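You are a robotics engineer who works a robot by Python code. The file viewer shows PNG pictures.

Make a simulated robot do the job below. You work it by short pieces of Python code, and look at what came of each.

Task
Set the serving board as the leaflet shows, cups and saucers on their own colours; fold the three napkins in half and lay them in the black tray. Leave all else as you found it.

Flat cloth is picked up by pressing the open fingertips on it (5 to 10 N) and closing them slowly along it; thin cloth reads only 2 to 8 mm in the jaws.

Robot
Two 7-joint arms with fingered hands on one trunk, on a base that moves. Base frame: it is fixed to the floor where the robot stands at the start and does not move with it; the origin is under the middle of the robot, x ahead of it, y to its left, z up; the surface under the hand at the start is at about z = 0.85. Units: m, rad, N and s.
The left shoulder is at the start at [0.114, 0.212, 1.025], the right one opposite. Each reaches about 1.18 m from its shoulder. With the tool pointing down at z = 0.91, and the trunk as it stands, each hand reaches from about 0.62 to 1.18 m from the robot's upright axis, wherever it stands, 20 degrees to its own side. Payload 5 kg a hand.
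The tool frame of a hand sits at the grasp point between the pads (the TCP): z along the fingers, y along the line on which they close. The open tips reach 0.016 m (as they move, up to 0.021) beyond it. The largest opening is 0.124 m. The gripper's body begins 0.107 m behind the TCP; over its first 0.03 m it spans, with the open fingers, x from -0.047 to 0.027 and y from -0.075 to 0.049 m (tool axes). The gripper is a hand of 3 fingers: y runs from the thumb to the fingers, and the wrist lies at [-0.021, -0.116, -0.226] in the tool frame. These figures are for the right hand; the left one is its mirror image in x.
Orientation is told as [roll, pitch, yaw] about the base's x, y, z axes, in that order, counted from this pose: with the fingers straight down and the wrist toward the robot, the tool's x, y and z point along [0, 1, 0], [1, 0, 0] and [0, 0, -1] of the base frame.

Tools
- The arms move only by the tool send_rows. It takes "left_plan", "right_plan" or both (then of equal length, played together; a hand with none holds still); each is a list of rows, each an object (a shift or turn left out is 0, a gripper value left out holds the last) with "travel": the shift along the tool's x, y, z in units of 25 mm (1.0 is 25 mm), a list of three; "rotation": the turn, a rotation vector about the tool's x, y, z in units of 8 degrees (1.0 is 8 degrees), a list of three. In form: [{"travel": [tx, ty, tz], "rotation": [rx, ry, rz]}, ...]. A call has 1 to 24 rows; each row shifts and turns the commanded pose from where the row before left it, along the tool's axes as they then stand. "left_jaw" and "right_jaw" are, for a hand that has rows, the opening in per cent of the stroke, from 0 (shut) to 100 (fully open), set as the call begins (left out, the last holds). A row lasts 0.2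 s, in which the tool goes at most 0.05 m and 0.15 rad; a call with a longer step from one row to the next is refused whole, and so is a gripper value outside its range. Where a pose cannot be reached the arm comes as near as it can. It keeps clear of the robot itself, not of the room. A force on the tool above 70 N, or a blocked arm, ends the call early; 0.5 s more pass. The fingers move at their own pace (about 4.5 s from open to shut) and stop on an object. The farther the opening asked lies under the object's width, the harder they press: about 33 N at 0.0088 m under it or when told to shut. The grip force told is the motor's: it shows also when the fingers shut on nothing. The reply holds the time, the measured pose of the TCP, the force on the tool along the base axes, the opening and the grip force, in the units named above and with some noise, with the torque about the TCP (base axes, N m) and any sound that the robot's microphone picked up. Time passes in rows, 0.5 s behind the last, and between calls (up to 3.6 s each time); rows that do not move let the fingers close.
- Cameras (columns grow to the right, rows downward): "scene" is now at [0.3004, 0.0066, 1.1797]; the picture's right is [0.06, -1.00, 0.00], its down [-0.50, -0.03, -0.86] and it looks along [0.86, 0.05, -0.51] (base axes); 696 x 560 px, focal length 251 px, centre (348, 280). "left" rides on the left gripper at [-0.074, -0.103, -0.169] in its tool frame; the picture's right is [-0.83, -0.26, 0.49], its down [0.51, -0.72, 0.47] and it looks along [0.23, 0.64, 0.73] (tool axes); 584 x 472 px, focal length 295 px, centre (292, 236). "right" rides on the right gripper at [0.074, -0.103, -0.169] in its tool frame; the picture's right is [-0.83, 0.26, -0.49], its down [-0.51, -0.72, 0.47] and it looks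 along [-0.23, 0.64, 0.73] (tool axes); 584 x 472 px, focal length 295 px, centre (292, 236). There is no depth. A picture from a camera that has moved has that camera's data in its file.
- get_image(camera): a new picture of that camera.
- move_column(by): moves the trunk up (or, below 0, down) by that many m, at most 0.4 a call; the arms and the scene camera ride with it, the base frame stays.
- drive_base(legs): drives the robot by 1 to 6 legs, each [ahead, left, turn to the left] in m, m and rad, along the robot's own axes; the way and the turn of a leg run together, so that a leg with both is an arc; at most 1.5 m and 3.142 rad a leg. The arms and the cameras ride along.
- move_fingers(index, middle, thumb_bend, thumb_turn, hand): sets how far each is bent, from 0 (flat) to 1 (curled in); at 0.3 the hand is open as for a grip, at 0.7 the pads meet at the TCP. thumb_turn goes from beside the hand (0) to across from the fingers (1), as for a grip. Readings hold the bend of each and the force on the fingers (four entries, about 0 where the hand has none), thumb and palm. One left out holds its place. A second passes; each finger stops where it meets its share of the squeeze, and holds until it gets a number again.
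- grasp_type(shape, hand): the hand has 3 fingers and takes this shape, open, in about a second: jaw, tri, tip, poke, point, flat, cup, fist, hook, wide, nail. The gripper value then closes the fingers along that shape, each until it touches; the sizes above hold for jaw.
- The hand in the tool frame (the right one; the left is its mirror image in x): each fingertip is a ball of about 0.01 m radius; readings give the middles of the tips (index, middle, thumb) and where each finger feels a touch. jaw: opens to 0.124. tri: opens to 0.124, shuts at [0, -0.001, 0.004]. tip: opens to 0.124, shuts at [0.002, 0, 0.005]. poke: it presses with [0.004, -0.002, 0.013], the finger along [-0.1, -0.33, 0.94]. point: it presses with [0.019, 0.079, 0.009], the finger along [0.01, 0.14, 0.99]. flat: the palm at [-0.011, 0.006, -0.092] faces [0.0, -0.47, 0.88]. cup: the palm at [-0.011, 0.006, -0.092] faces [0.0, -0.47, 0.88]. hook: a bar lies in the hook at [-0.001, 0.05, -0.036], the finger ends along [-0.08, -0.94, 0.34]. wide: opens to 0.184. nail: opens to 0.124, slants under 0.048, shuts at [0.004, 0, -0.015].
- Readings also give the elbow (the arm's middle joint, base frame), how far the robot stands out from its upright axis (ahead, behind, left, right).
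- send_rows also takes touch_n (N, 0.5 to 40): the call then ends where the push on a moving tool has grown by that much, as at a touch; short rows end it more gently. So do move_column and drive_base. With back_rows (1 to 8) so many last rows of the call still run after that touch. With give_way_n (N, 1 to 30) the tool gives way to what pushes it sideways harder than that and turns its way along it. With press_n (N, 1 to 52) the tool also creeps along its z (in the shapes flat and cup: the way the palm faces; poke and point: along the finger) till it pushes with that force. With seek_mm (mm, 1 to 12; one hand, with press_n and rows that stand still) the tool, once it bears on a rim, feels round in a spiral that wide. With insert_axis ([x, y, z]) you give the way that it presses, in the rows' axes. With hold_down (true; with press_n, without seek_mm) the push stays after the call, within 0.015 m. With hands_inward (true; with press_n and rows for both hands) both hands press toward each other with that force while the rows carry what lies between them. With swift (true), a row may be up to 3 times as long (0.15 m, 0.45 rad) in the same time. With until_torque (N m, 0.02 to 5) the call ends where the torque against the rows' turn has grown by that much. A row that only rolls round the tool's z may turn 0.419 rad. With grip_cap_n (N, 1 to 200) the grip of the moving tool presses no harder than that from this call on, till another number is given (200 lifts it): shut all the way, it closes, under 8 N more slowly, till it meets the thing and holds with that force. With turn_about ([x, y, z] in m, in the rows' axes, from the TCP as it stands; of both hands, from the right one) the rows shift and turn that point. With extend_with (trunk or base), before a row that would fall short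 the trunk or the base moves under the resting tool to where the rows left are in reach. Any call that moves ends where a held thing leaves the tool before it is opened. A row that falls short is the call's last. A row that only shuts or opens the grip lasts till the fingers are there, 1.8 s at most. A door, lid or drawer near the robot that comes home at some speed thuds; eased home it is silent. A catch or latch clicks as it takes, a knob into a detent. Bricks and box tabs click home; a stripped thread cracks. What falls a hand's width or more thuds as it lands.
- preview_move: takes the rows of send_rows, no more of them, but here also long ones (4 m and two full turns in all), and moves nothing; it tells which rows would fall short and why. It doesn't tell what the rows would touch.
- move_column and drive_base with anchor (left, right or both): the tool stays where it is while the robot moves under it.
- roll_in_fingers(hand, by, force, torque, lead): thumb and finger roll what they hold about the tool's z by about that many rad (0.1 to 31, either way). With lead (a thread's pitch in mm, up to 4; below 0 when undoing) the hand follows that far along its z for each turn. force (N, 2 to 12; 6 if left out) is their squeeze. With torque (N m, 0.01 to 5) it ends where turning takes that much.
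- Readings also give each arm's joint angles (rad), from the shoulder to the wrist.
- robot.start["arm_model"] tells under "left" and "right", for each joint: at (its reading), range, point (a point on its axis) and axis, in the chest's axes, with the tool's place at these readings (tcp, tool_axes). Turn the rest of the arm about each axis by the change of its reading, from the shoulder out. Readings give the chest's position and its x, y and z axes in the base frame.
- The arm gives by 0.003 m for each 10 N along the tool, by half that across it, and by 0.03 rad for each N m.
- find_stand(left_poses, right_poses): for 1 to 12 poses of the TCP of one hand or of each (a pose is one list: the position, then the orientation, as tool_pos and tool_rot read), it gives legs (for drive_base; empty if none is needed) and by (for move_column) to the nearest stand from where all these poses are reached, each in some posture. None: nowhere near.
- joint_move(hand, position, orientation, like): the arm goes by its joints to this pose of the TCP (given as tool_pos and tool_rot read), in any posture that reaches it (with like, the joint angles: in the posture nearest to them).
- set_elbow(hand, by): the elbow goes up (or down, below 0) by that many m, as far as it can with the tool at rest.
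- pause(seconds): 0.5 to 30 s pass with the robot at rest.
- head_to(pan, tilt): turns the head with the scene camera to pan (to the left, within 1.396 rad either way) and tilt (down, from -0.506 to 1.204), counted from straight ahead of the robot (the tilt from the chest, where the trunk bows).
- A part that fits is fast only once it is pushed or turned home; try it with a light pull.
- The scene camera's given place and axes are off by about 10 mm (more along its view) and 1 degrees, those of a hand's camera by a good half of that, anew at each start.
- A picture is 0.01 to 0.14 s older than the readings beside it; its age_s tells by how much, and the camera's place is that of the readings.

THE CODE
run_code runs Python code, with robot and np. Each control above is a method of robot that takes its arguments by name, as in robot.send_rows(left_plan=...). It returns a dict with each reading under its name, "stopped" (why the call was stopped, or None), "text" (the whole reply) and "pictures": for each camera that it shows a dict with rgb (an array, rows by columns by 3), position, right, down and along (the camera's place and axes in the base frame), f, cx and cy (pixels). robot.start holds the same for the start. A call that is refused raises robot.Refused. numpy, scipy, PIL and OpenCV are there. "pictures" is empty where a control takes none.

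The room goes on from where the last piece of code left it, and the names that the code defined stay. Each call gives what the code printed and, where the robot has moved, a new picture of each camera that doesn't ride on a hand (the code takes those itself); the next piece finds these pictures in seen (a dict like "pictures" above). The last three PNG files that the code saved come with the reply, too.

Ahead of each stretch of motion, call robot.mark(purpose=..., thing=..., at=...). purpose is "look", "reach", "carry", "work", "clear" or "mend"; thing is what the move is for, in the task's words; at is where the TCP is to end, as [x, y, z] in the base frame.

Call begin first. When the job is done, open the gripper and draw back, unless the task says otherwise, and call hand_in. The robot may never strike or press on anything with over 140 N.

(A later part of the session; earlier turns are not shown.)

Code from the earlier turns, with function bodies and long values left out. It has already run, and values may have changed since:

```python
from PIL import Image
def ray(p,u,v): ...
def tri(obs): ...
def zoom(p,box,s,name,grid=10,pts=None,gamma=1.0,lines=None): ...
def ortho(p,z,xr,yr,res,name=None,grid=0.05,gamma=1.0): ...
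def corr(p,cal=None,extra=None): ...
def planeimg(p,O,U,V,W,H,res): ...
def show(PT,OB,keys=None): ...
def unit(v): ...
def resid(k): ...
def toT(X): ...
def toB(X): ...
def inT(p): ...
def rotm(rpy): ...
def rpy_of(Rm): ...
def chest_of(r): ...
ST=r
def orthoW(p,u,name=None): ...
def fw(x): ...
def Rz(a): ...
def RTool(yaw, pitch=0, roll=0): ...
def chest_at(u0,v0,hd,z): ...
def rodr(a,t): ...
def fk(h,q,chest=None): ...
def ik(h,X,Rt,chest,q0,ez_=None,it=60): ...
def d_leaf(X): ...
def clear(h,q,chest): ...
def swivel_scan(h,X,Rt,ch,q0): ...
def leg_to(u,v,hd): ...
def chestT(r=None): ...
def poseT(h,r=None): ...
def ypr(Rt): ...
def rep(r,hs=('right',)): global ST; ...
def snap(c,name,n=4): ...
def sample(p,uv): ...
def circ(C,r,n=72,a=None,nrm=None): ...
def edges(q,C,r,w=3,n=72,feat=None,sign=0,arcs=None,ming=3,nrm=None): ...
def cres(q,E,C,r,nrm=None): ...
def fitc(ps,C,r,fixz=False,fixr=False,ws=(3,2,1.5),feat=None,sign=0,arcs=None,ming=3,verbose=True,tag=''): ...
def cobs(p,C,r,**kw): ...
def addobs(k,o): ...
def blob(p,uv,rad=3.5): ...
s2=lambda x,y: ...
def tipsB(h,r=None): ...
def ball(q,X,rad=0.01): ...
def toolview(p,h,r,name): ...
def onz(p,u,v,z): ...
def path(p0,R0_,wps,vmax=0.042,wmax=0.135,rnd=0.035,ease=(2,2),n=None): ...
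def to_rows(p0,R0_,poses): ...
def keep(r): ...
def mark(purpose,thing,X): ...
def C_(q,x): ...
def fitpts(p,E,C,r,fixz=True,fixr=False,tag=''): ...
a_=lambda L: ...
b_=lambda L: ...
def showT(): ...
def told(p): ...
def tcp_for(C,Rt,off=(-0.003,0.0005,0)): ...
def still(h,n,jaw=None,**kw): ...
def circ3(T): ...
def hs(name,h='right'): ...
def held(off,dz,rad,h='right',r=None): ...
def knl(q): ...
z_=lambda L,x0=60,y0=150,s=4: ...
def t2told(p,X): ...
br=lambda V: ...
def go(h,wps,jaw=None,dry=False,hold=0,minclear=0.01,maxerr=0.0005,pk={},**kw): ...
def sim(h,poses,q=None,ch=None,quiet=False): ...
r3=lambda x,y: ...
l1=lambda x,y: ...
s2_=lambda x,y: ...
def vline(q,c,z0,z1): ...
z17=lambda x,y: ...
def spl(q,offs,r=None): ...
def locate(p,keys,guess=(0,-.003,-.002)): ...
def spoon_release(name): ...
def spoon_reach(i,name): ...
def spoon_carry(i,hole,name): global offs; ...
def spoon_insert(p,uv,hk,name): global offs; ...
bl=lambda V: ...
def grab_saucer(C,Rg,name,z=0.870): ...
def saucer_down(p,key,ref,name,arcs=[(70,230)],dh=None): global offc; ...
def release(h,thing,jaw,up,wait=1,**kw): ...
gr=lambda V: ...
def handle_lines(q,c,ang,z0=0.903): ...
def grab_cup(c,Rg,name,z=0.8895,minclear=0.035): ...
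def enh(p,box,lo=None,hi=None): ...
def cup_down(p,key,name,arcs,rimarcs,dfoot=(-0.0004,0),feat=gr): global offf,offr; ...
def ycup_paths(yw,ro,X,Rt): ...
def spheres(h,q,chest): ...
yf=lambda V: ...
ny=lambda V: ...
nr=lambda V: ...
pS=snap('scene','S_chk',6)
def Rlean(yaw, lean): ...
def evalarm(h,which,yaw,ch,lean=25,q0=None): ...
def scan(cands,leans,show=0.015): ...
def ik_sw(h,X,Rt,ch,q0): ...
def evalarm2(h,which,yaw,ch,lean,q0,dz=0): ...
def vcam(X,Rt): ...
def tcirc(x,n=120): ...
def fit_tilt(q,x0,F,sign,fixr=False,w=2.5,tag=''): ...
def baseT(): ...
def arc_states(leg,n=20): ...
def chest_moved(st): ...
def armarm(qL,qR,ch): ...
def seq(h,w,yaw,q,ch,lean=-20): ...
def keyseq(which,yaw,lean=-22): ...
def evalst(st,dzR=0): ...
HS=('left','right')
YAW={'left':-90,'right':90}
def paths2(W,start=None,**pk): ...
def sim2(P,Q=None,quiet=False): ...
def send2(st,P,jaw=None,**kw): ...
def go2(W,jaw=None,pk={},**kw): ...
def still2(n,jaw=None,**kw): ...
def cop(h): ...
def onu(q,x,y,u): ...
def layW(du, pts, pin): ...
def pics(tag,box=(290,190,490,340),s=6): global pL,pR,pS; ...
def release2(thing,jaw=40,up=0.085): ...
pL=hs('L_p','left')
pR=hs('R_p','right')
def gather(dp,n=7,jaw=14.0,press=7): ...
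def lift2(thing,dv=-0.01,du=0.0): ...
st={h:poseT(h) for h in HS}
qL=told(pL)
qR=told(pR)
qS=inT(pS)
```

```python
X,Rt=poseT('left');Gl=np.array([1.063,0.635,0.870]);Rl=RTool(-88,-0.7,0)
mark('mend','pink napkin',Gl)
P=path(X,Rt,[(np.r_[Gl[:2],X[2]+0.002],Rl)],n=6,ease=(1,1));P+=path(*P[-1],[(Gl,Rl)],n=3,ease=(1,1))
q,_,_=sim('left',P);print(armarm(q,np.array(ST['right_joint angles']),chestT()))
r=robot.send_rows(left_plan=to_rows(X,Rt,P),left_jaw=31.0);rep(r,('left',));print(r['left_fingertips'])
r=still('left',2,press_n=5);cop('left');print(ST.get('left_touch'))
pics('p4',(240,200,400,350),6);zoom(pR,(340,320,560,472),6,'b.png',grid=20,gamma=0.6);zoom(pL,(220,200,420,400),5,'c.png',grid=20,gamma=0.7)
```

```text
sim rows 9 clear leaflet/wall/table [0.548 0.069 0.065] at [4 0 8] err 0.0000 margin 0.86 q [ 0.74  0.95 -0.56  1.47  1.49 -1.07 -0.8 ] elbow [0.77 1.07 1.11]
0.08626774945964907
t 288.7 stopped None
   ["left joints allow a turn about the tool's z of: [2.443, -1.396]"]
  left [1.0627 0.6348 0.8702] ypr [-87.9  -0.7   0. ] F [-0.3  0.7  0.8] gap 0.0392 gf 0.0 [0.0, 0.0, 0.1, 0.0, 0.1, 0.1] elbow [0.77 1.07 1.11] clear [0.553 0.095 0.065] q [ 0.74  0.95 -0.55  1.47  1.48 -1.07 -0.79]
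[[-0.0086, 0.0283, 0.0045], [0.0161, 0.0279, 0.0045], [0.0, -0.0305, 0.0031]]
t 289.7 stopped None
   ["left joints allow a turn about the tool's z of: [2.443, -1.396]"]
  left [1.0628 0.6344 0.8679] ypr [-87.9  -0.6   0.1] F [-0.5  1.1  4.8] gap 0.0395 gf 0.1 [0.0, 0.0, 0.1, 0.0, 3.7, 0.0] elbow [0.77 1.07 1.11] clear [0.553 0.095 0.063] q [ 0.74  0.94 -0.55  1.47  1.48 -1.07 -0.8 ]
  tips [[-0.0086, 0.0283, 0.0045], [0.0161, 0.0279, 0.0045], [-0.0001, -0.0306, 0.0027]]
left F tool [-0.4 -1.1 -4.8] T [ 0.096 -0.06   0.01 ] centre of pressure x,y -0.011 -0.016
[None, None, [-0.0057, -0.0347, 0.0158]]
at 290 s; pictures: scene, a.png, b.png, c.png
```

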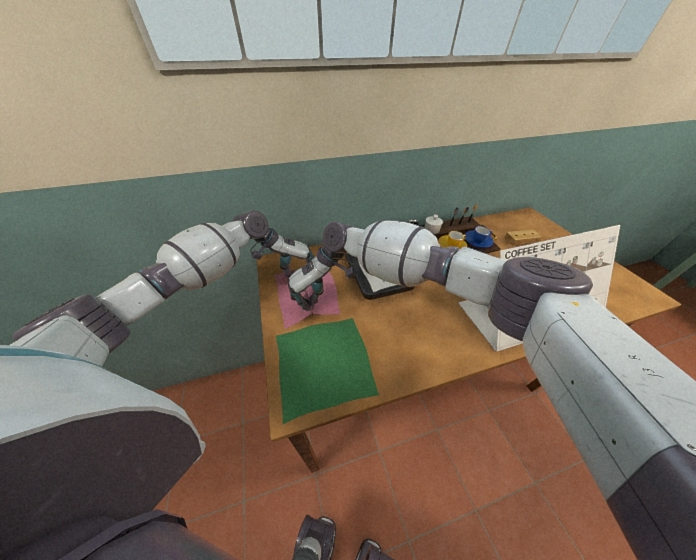

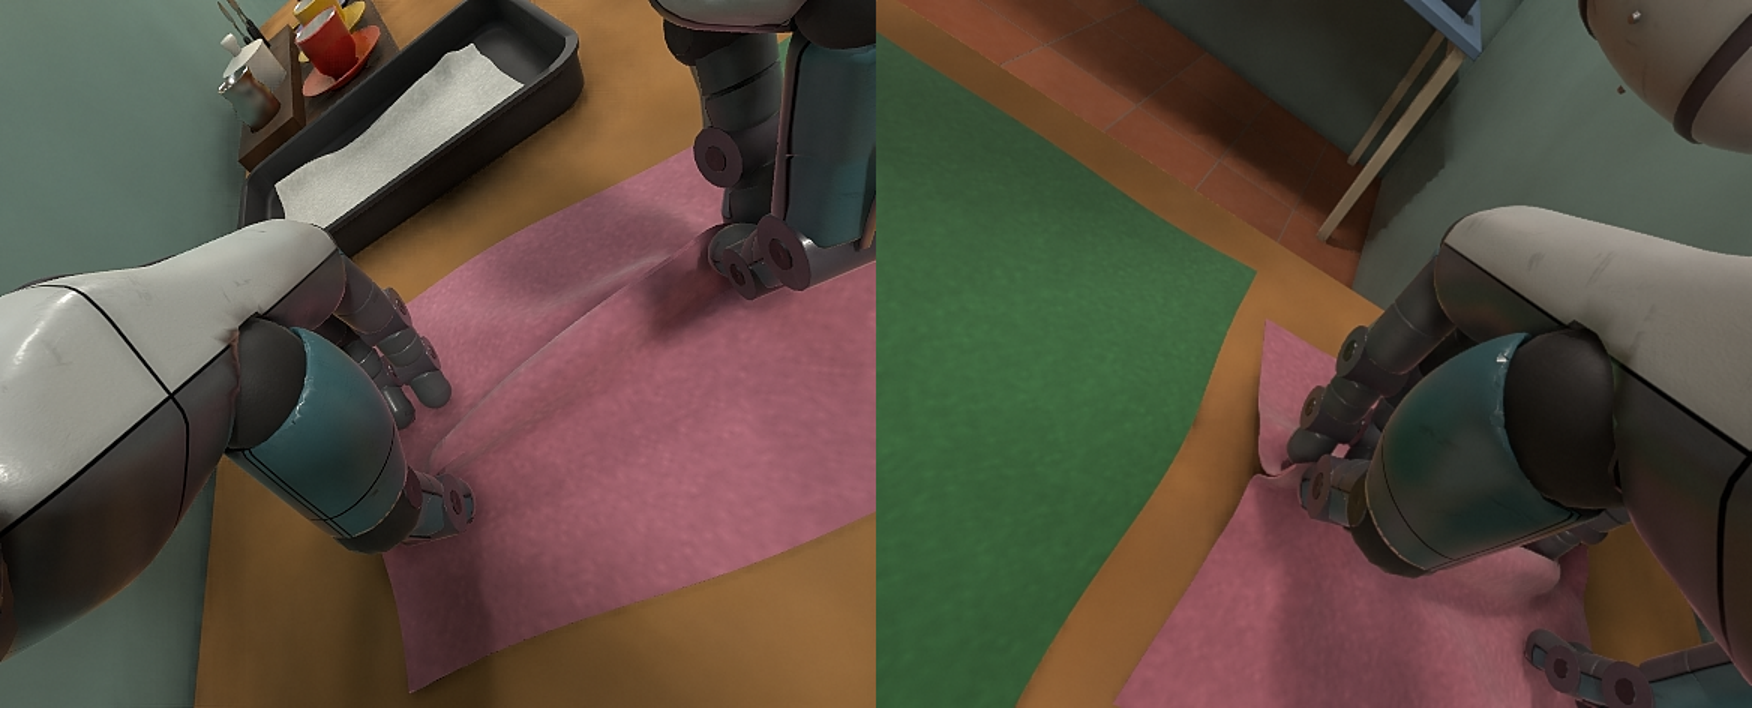

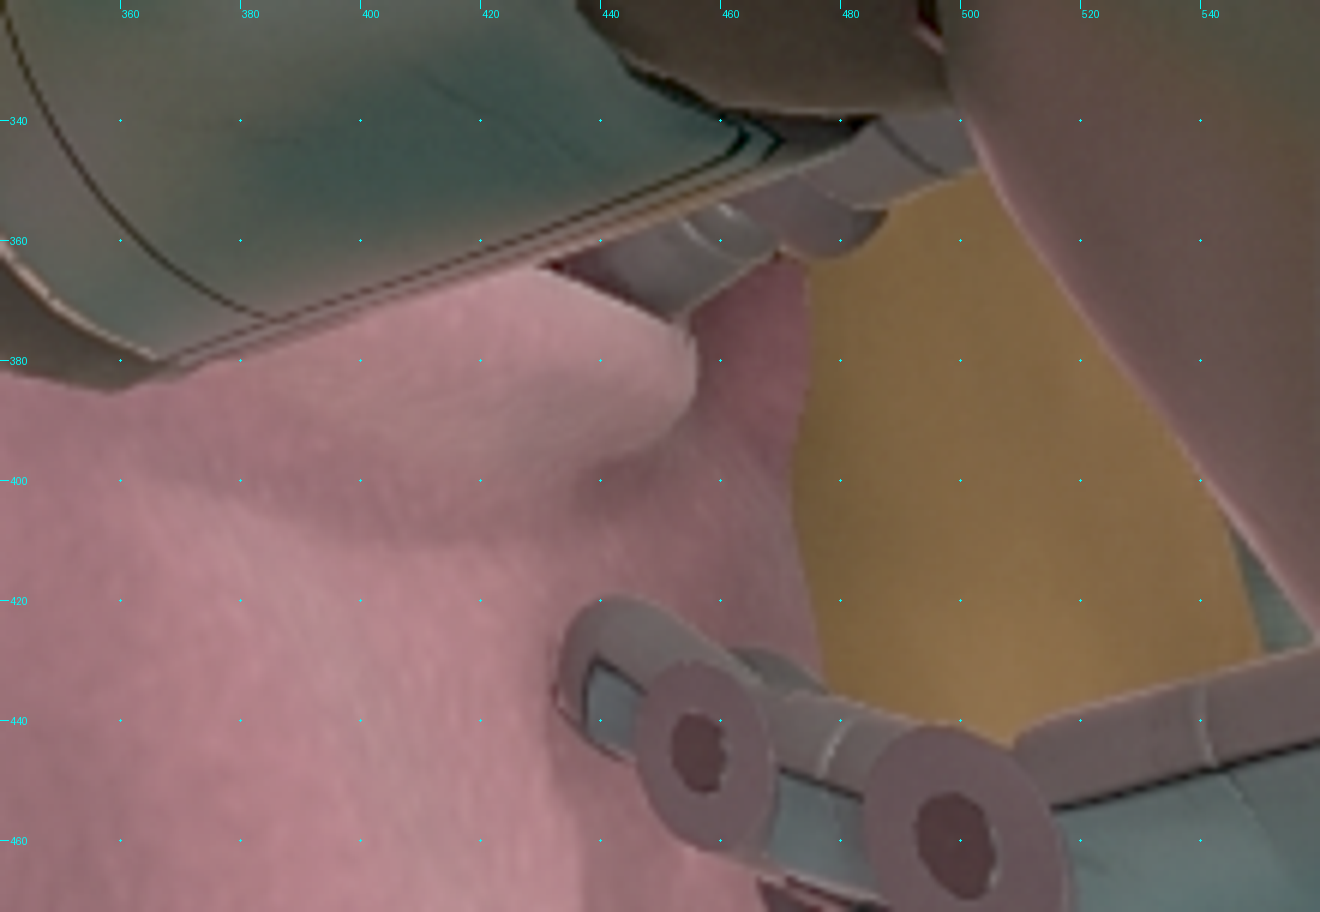

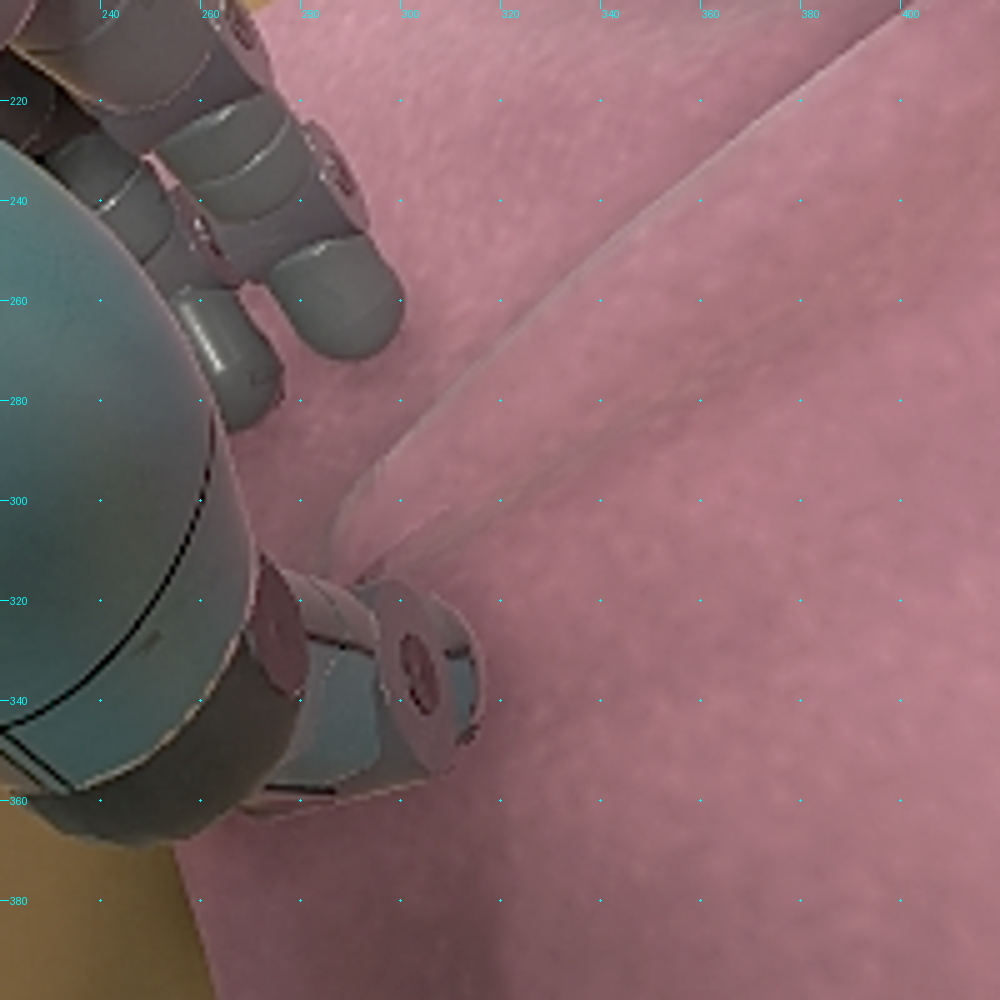

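```python
r=still('left',5,jaw=14,press_n=6);cop('left');print(ST.get('left_touch'))
pics('p5',(240,200,400,350),6);zoom(pR,(340,320,560,472),6,'b.png',grid=20,gamma=0.6);zoom(pL,(220,200,420,400),5,'c.png',grid=20,gamma=0.7)
```

```text
t 293.0 stopped None
   ["left joints allow a turn about the tool's z of: [2.443, -1.745]"]
  left [1.0627 0.6334 0.8674] ypr [-87.9  -0.9   0.1] F [-0.3 -0.7  6.4] gap 0.0085 gf 0.2 [0.3, 0.0, 0.0, 0.0, 4.3, 0.0] elbow [0.77 1.07 1.11] clear [0.553 0.095 0.062] q [ 0.74  0.94 -0.55  1.46  1.48 -1.07 -0.8 ]
  tips [[-0.0092, 0.0111, 0.0034], [0.0165, 0.0109, 0.0051], [-0.001, -0.0132, 0.0017]]
left F tool [-0.4  0.8 -6.4] T [-0.015 -0.024  0.02 ] centre of pressure x,y -0.003 0.0
[[-0.0142, 0.0107, 0.0158], None, [-0.0049, -0.0171, 0.015]]
at 293 s; pictures: scene, a.png, b.png, c.png
```

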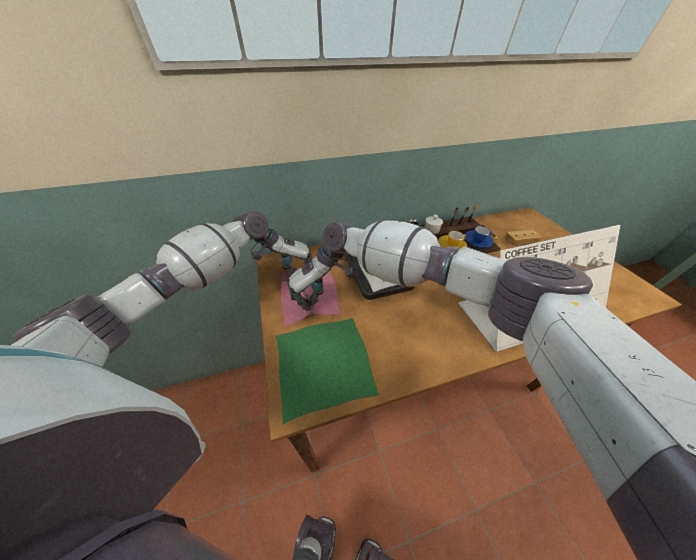

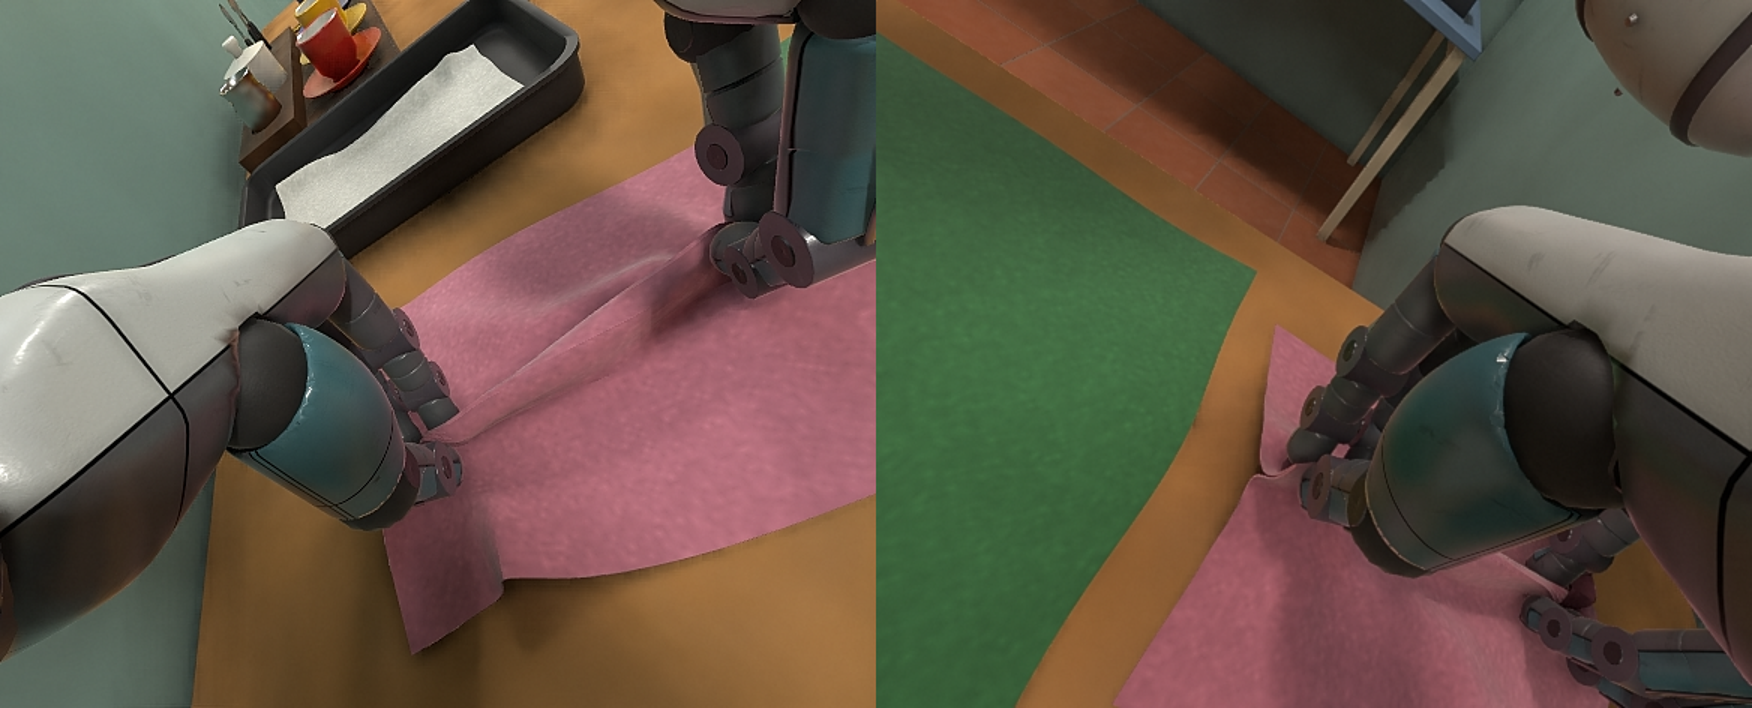

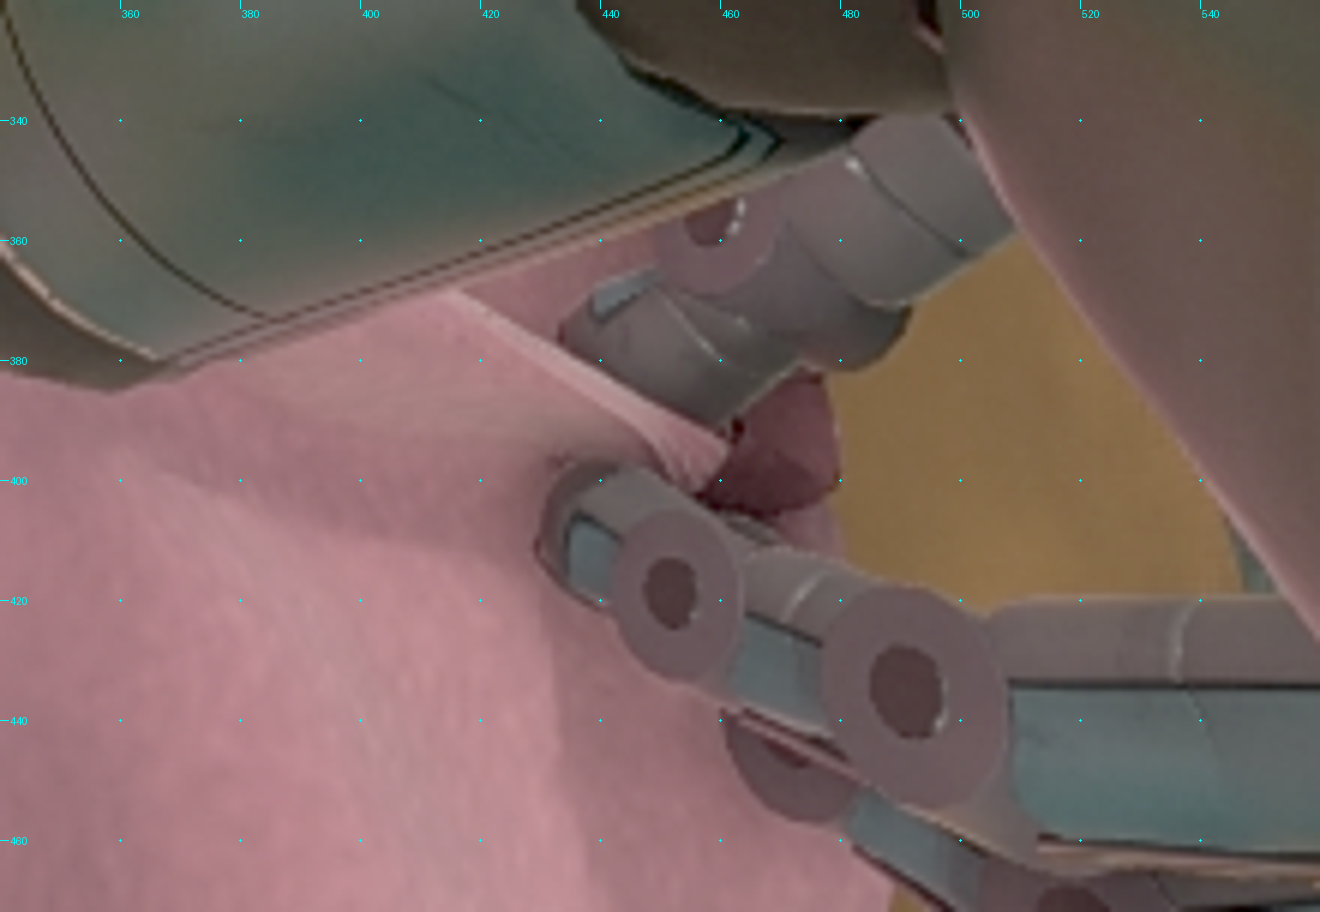

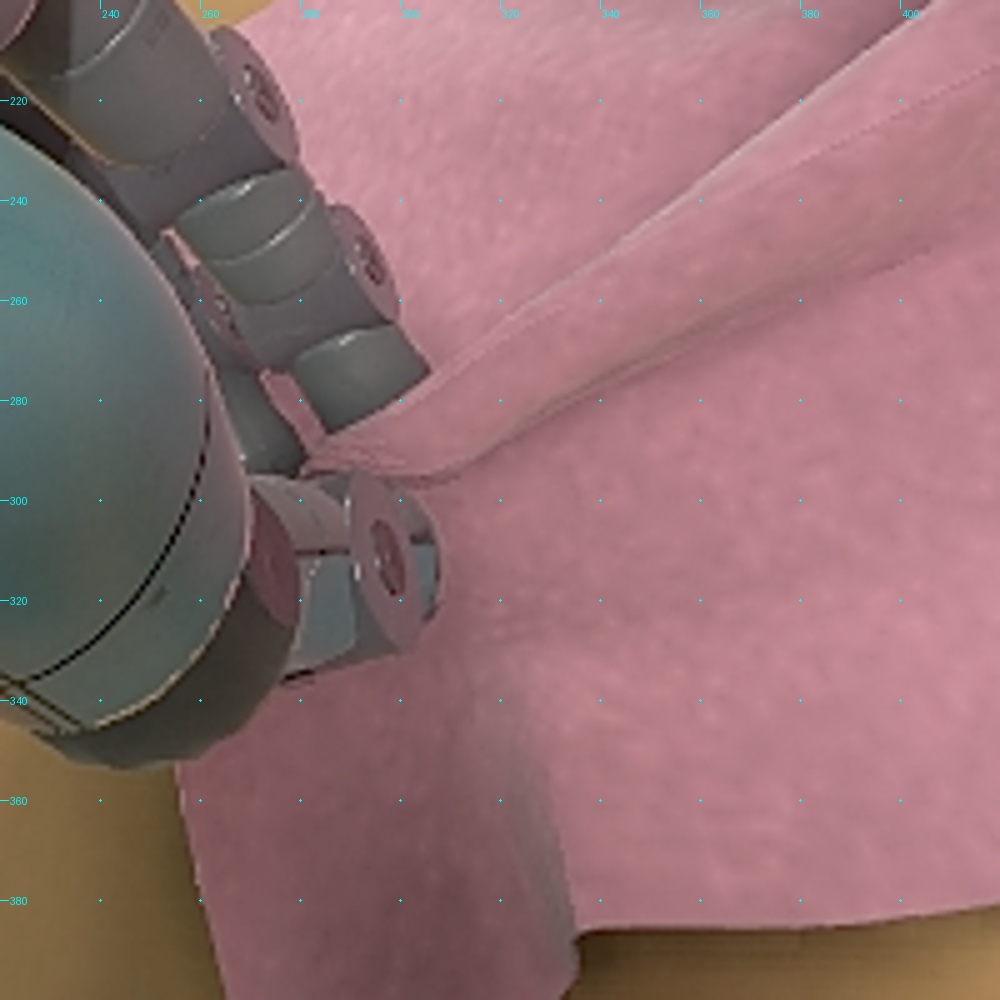

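```python
r=still('left',3,jaw=0,press_n=4,grip_cap_n=22)
st={h:poseT(h) for h in HS};XL,RL=st['left'];XR,RR=st['right']
TR=np.array([0.902,0.612,1.017]);TL=np.array([0.902+XL[0]-XR[0]-0.001,0.613,1.022])
P={'left':[(XL+[0,-0.001*i,z],RL) for i,z in enumerate((0.004,0.012,0.024))],'right':[(XR+[0,0,z],RR) for z in(0,0,0.003)]}
_,P2=paths2({'left':[(np.array([XL[0],0.626,0.97]),RTool(-90)),(TL,RTool(-90))],'right':[(np.array([XR[0],0.6255,0.965]),RTool(90)),(TR,RTool(90))]},{h:P[h][-1] for h in HS},vmax=0.02,ease=(1,2))
mark('work','pink napkin',TR);r=send2(st,{h:P[h]+P2[h] for h in HS})
for h in HS:print(ST[h+'_fingertips'])
pics('p6',(240,190,400,340),6)
```

```text
t 294.3 stopped None
   ["left joints allow a turn about the tool's z of: [2.443, -1.745]"]
  left [1.0629 0.6334 0.8676] ypr [-87.9  -0.8   0.1] F [0.5 1.  4.6] gap 0.0015 gf 21.7 [0.0, 0.0, 0.1, 0.1, 0.0, 0.1] elbow [0.77 1.07 1.11] clear [0.554 0.095 0.062] q [ 0.74  0.94 -0.55  1.46  1.48 -1.07 -0.8 ]
  tips [[-0.0093, 0.0089, 0.004], [0.0154, 0.0039, 0.0034], [-0.0008, -0.0102, 0.0017]]
  sim2 rows 12 L [0.512 0.083 0.067] R [0.162 0.257 0.08 ] arm-arm 0.082 err 0.0000 margin 0.40 q4 [1.56, 1.3] elbows z [1.16, 1.28]
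t 297.4 stopped None
   ["left joints allow a turn about the tool's z of: [2.443, -1.222]", "right joints allow a turn about the tool's z of: [3.665, -1.92]"]
  left [1.0672 0.6134 1.0204] ypr [-89.9  -0.1  -0.3] F [-0.6  0.  -0.2] gap 0.0017 gf 22.0 [0.0, 0.0, 0.0, 0.0, 0.0, 0.0] elbow [0.8  1.05 1.16] clear [0.514 0.081 0.217] q [ 0.93  0.98 -0.53  1.56  1.51 -1.29 -0.66]
  right [0.9026 0.612  1.0172] ypr [89.8  0.2 -0.1] F [ 0.1 -0.6 -0.2] gap 0.0 gf 33.4 [0.1, 0.0, 0.0, 0.0, 0.0, 0.1] elbow [0.55 0.26 1.28] clear [0.185 0.258 0.213] q [ 1.64  0.03 -1.6   1.3   1.99 -1.13 -1.07]
[[-0.0078, 0.0091, 0.0045], [0.0154, 0.0039, 0.0034], [-0.0008, -0.0102, 0.0017]]
[[0.0103, 0.0059, 0.0054], [-0.015, 0.0023, 0.0043], [-0.0014, -0.0077, 0.002]]
at 298 s; pictures: scene, a.png, b.png
```

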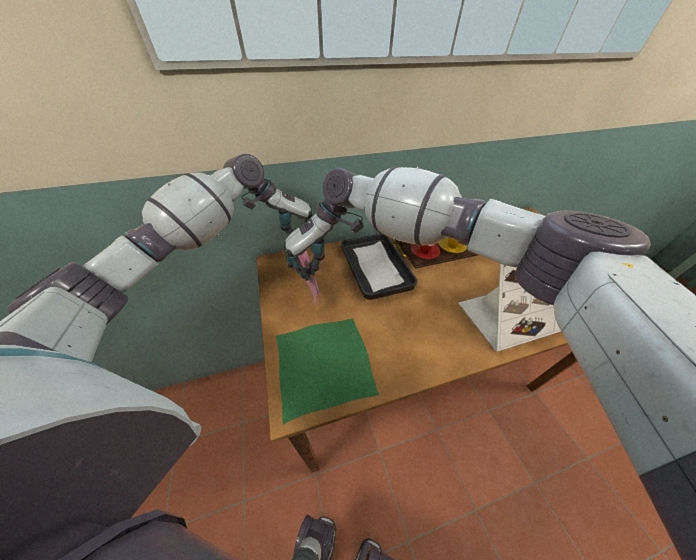

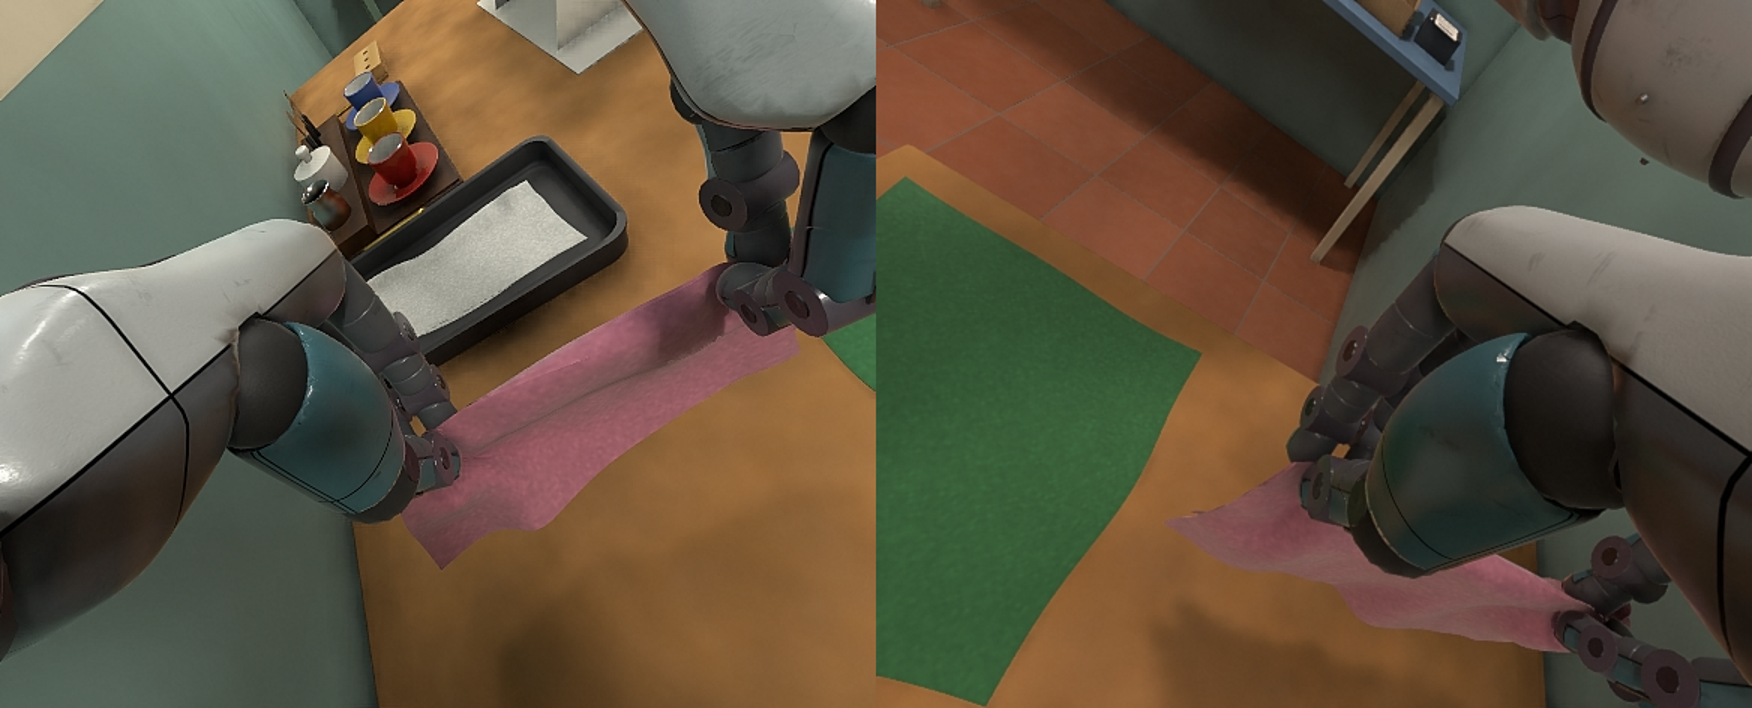

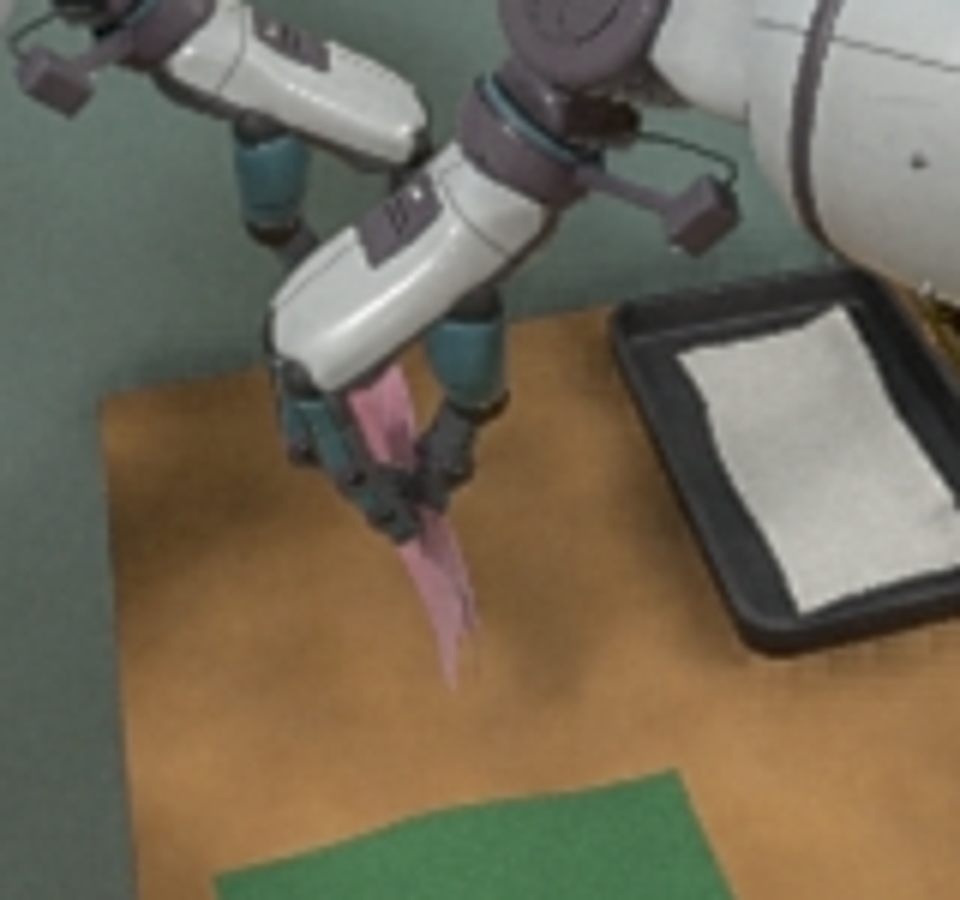

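```python
qL=told(pL);qR=told(pR);qS=inT(pS)
print('near left flap',tri([(qL,798/1.5,352/1.5),(qS,315.3,305.3)]))
print('near right flap',tri([(qR,193.3,348),(qS,240+477/6,190+680/6)]),tri([(qR,193.3,348),(qS,315.3,305.3)]))
for v in(0.61,0.63):
    for x,y in[(442,570),(485,531),(540,529),(620,455),(700,402)]:
        o,d=ray(qL,x/1.5,y/1.5);print((o+d*(v-o[1])/d[1]).round(3),end=' ')
    print()
for v in(0.59,0.605):
    for x,y in[(1166,522),(1250,570),(1335,585),(1362,622),(1450,634),(1565,652)]:
        o,d=ray(qR,x/1.5-584,y/1.5);print((o+d*(v-o[1])/d[1]).round(3),end=' ')
    print()
zoom(pR,(180,280,520,460),4,'a.png',grid=20,gamma=0.6);zoom(pS,(285,240,335,315),12,'b.png',grid=10,gamma=0.8)
```

```text
near left flap (array([0.8761, 0.6082, 0.9001]), [[0.4, 0.3], [0.1, -0.1]])
near right flap (array([0.8623, 0.5926, 0.9186]), [[4.5, -3.5], [1.3, 0.4]]) (array([0.8663, 0.6011, 0.9047]), [[9.2, -7.5], [2.9, 0.9]])
[1.176 0.61  0.815] [1.111 0.61  0.859] [1.082 0.61  0.803] [0.994 0.61  0.881] [0.937 0.61  0.903] 
[1.142 0.63  0.884] [1.089 0.63  0.92 ] [1.066 0.63  0.875] [0.994 0.63  0.938] [0.947 0.63  0.956] 
[0.861 0.59  0.914] [0.922 0.59  0.896] [0.956 0.59  0.941] [1.006 0.59  0.895] [1.029 0.59  0.95 ] [1.056 0.59  1.003] 
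[0.868 0.605 0.856] [0.942 0.605 0.835] [0.984 0.605 0.89 ] [1.045 0.605 0.833] [1.074 0.605 0.901] [1.106 0.605 0.964]
at 298 s; pictures: a.png, b.png
```

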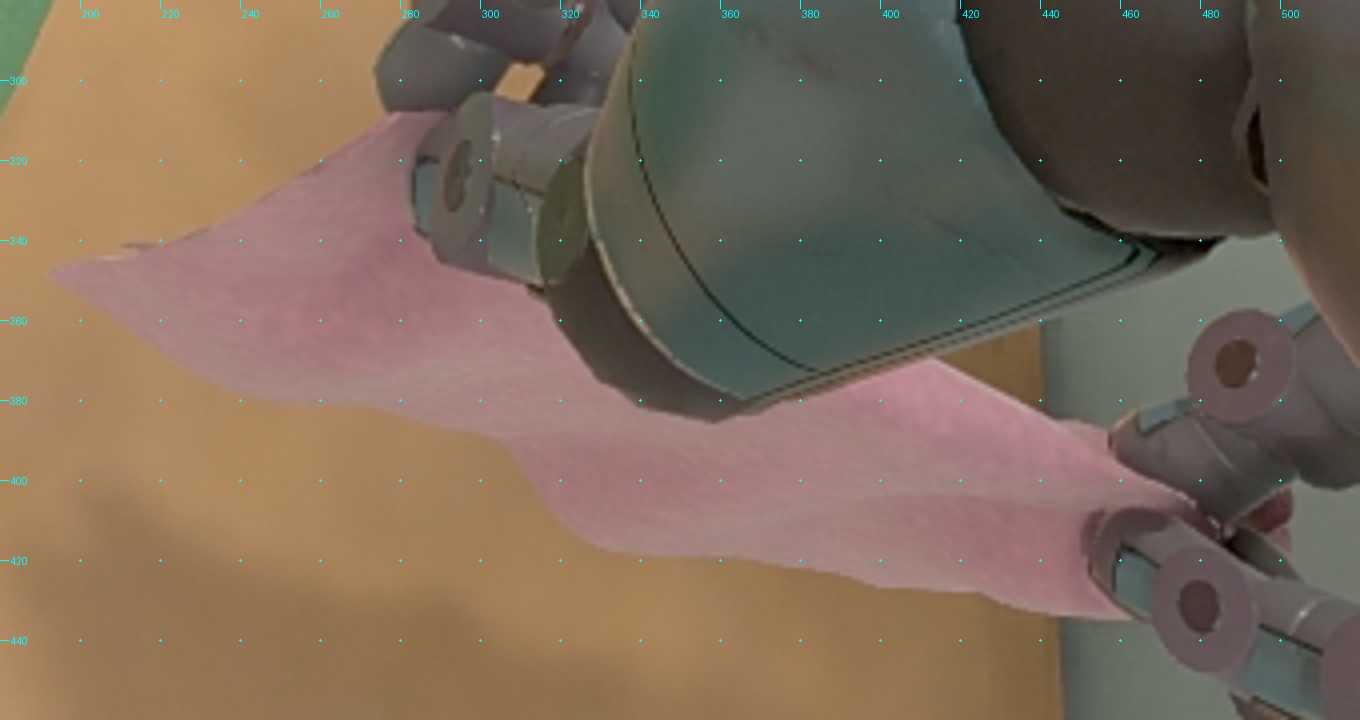

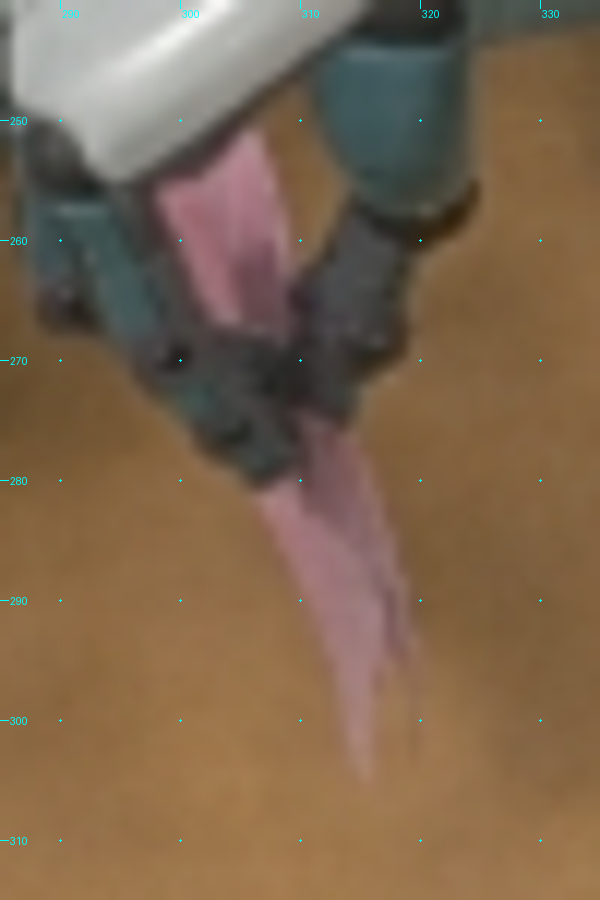

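```python
def lay2(thing,UT,pin,zend,vend=0.298):
    W1=layW(UT,[(0.49,1.015,0)],pin);W2=layW(UT,[(0.445,0.972,-4),(0.345,0.915,-12),(vend+0.014,zend+0.012,-13),(vend,zend,-14)],pin)
    st={h:poseT(h) for h in HS}
    Wa={h:[W1[h][0],W2[h][0]] for h in HS}
    _,P1=paths2(Wa,vmax=0.03,ease=(3,1),rnd=0.04)
    _,P2=paths2({h:W2[h][1:] for h in HS},{h:P1[h][-1] for h in HS},vmax=0.017,ease=(0,3),rnd=0.02)
    mark('carry',thing,W2['right'][-1][0]);r=send2(st,{h:P1[h]+P2[h] for h in HS})
    for h in HS:print(ST[h+'_fingertips'])
    return r
r=lay2('pink napkin',{'right':0.949,'left':1.1145},{'right':(0.001,-0.005),'left':(0,0)},0.882);pics('p7')
```

```text
sim2 rows 21 L [0.389 0.037 0.064] R [0.045 0.219 0.063] arm-arm 0.083 err 0.0000 margin 0.43 q4 [0.77, 0.67] elbows z [1.11, 1.24]
t 302.7 stopped None
   ["left joints allow a turn about the tool's z of: [0.349, -1.222]", "right joints allow a turn about the tool's z of: [3.316, -0.175]"]
  left [1.1134 0.299  0.8812] ypr [-90.1 -13.7   0.4] F [0.2 0.9 1.5] gap 0.0018 gf 22.2 [0.0, 0.1, 0.0, 0.1, 0.1, 0.1] elbow [0.8  0.76 1.11] clear [0.388 0.046 0.064] q [ 1.16  0.35 -0.62  0.78  1.41 -0.99 -1.03]
  right [0.9496 0.3011 0.8771] ypr [90.2 13.6 -0.2] F [ 1.4 -0.4  5.2] gap 0.0 gf 32.5 [0.0, 0.0, 0.0, 0.1, 0.0, 0.0] elbow [0.54 0.27 1.23] clear [0.044 0.222 0.063] q [ 1.55  0.03 -1.65  0.66  1.91 -1.33 -1.66]
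[[-0.0078, 0.0091, 0.0045], [0.0154, 0.0039, 0.0034], [-0.0008, -0.0102, 0.0017]]
[[0.0103, 0.0059, 0.0054], [-0.015, 0.0023, 0.0043], [-0.0014, -0.0077, 0.002]]
at 303 s; pictures: scene, a.png, b.png
```

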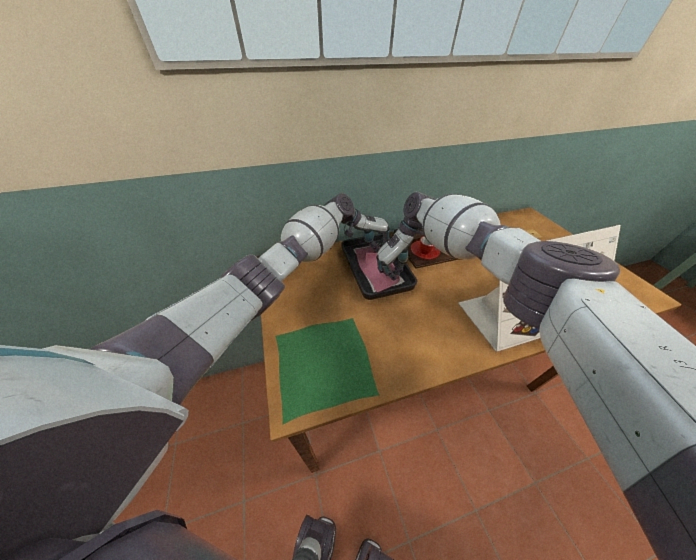

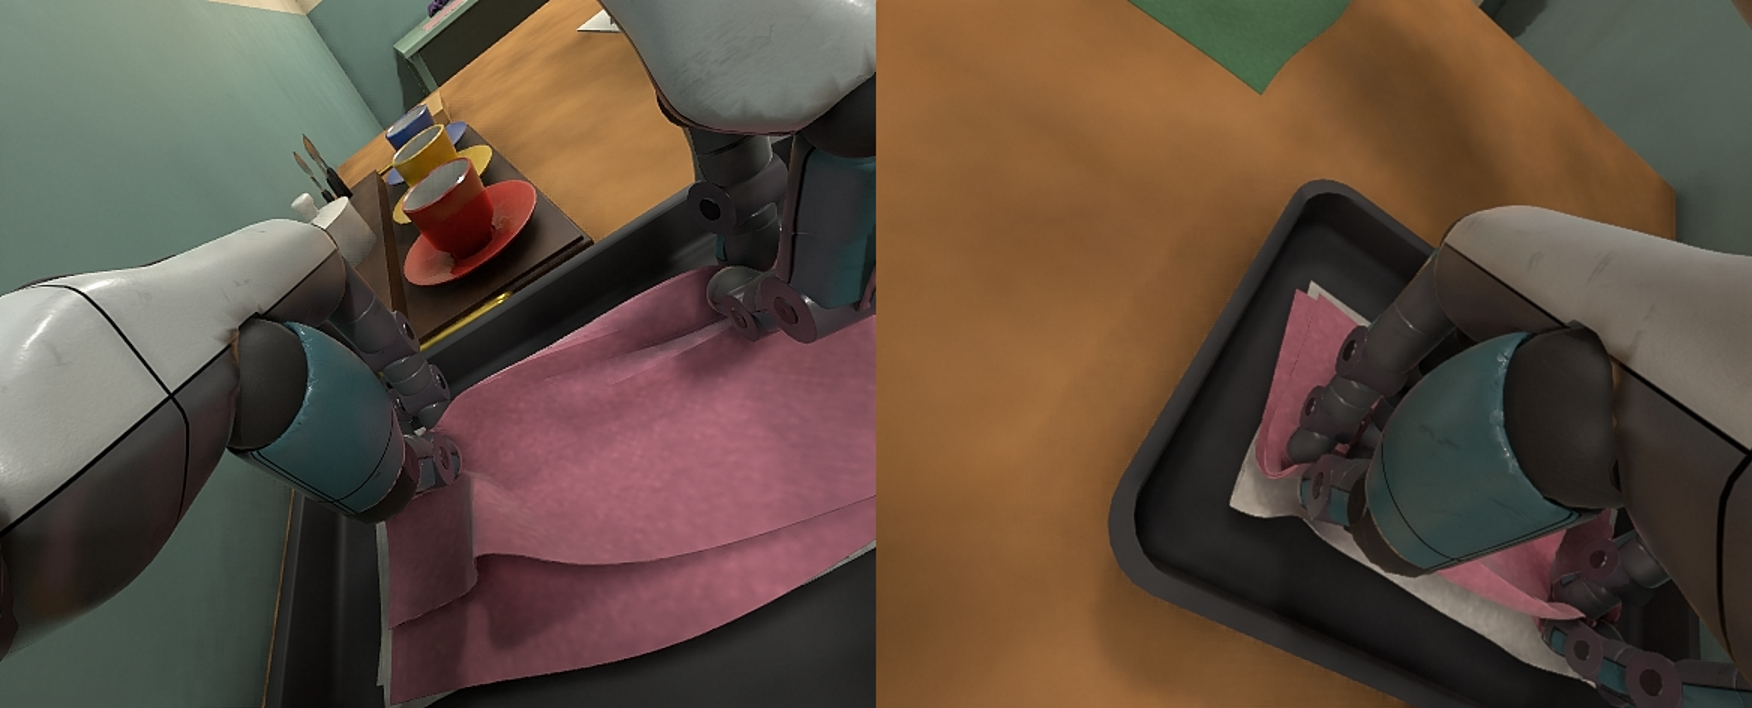

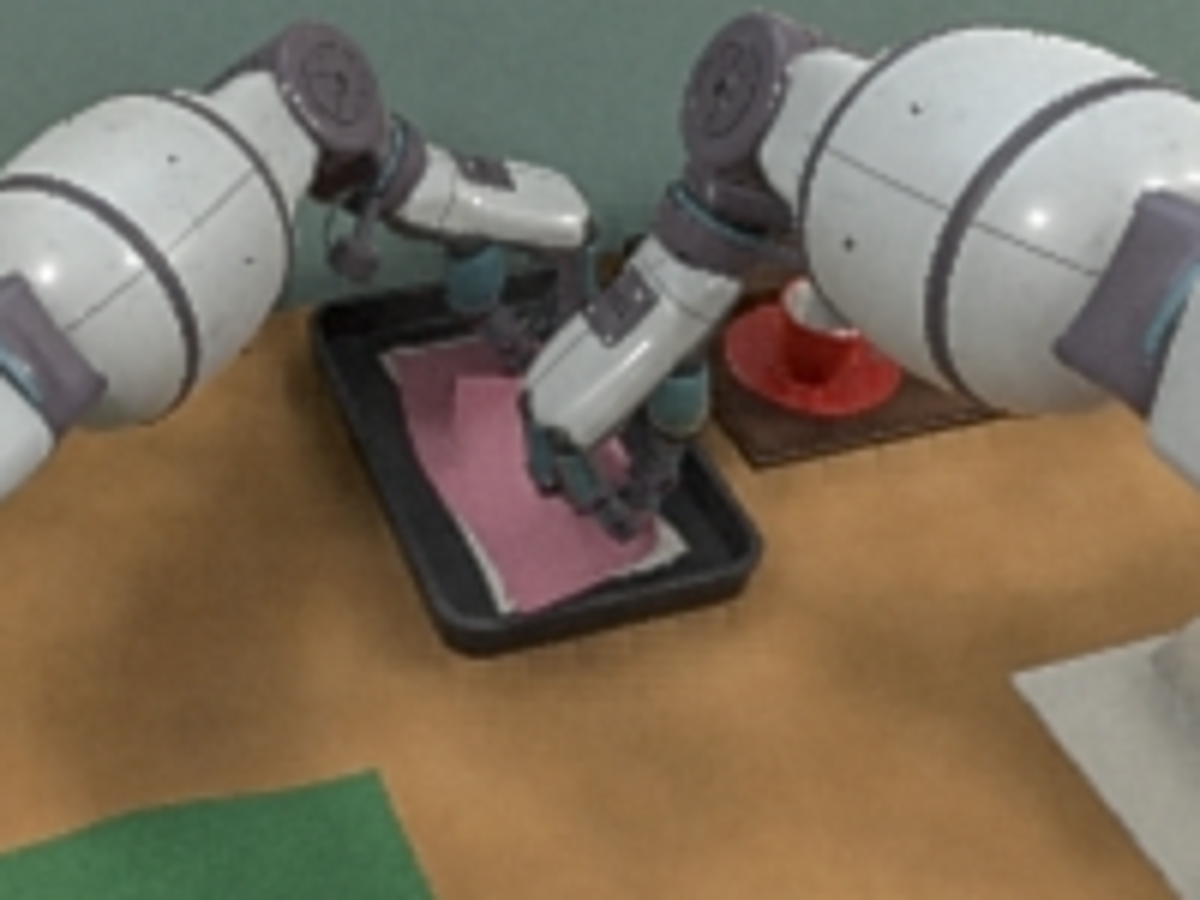

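```python
def release2(thing,jaw=40,up=0.085,zs={'left':(0.001,0.002,0.004,0.008),'right':(0.003,0.005,0.007,0.011)}):
    st={h:poseT(h) for h in HS};P={}
    for h in HS:
        X,Rt=st[h];P[h]=[(X+[0,0,z],Rt) for z in zs[h]]
        P[h]+=path(*P[h][-1],[(X+[0,0.004,0.04],Rt),(X+[0,0.03,up],Rlean(YAW[h],-8))],vmax=0.022,ease=(2,0),rnd=0.02,n=6)
    mark('clear',thing,P['right'][-1][0]);return send2(st,P,jaw=jaw)
r=release2('pink napkin');pics('p8')
def trayview(name='c.png',z=0.86):
    ortho(told(pL),z,(0.87,1.23),(0.22,0.46),0.0005,'d.png',grid=0.02,gamma=0.8);ortho(told(pR),z-0.004,(0.87,1.23),(0.22,0.46),0.0005,'e.png',grid=0.02,gamma=0.8);ortho(inT(pS),z-0.002,(0.87,1.23),(0.22,0.46),0.0005,'f.png',grid=0.02,gamma=0.8)
    A=np.concatenate([np.array(Image.open(n)) for n in('d.png','e.png','f.png')],1)
    import os
    for n in('d.png','e.png','f.png'):os.remove(n)
    Image.fromarray(A).save(name)
trayview()
```

```text
sim2 rows 10 L [0.375 0.039 0.064] R [0.045 0.222 0.066] arm-arm 0.081 err 0.0000 margin 0.43 q4 [0.97, 0.8] elbows z [1.14, 1.27]
t 305.4 stopped None
   ["left joints allow a turn about the tool's z of: [0.524, -1.222]", "right joints allow a turn about the tool's z of: [3.665, -0.524]"]
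  left [1.115  0.3282 0.9648] ypr [-89.8  -8.   -0.3] F [ 0.5 -0.3 -0.1] gap 0.0491 gf 0.0 [0.1, 0.1, 0.0, 0.0, 0.0, 0.0] elbow [0.83 0.79 1.14] clear [0.377 0.037 0.152] q [ 1.21  0.44 -0.66  0.96  1.33 -1.13 -0.81]
  right [0.9502 0.3298 0.9602] ypr [89.9  8.3  0.2] F [-0.2 -0.6  0.1] gap 0.0498 gf 0.0 [0.0, 0.0, 0.1, 0.0, 0.0, 0.0] elbow [0.53 0.24 1.27] clear [0.074 0.223 0.152] q [ 1.62  0.08 -1.6   0.8   1.98 -1.39 -1.56]
at 305 s; pictures: scene, a.png, b.png, c.png
```

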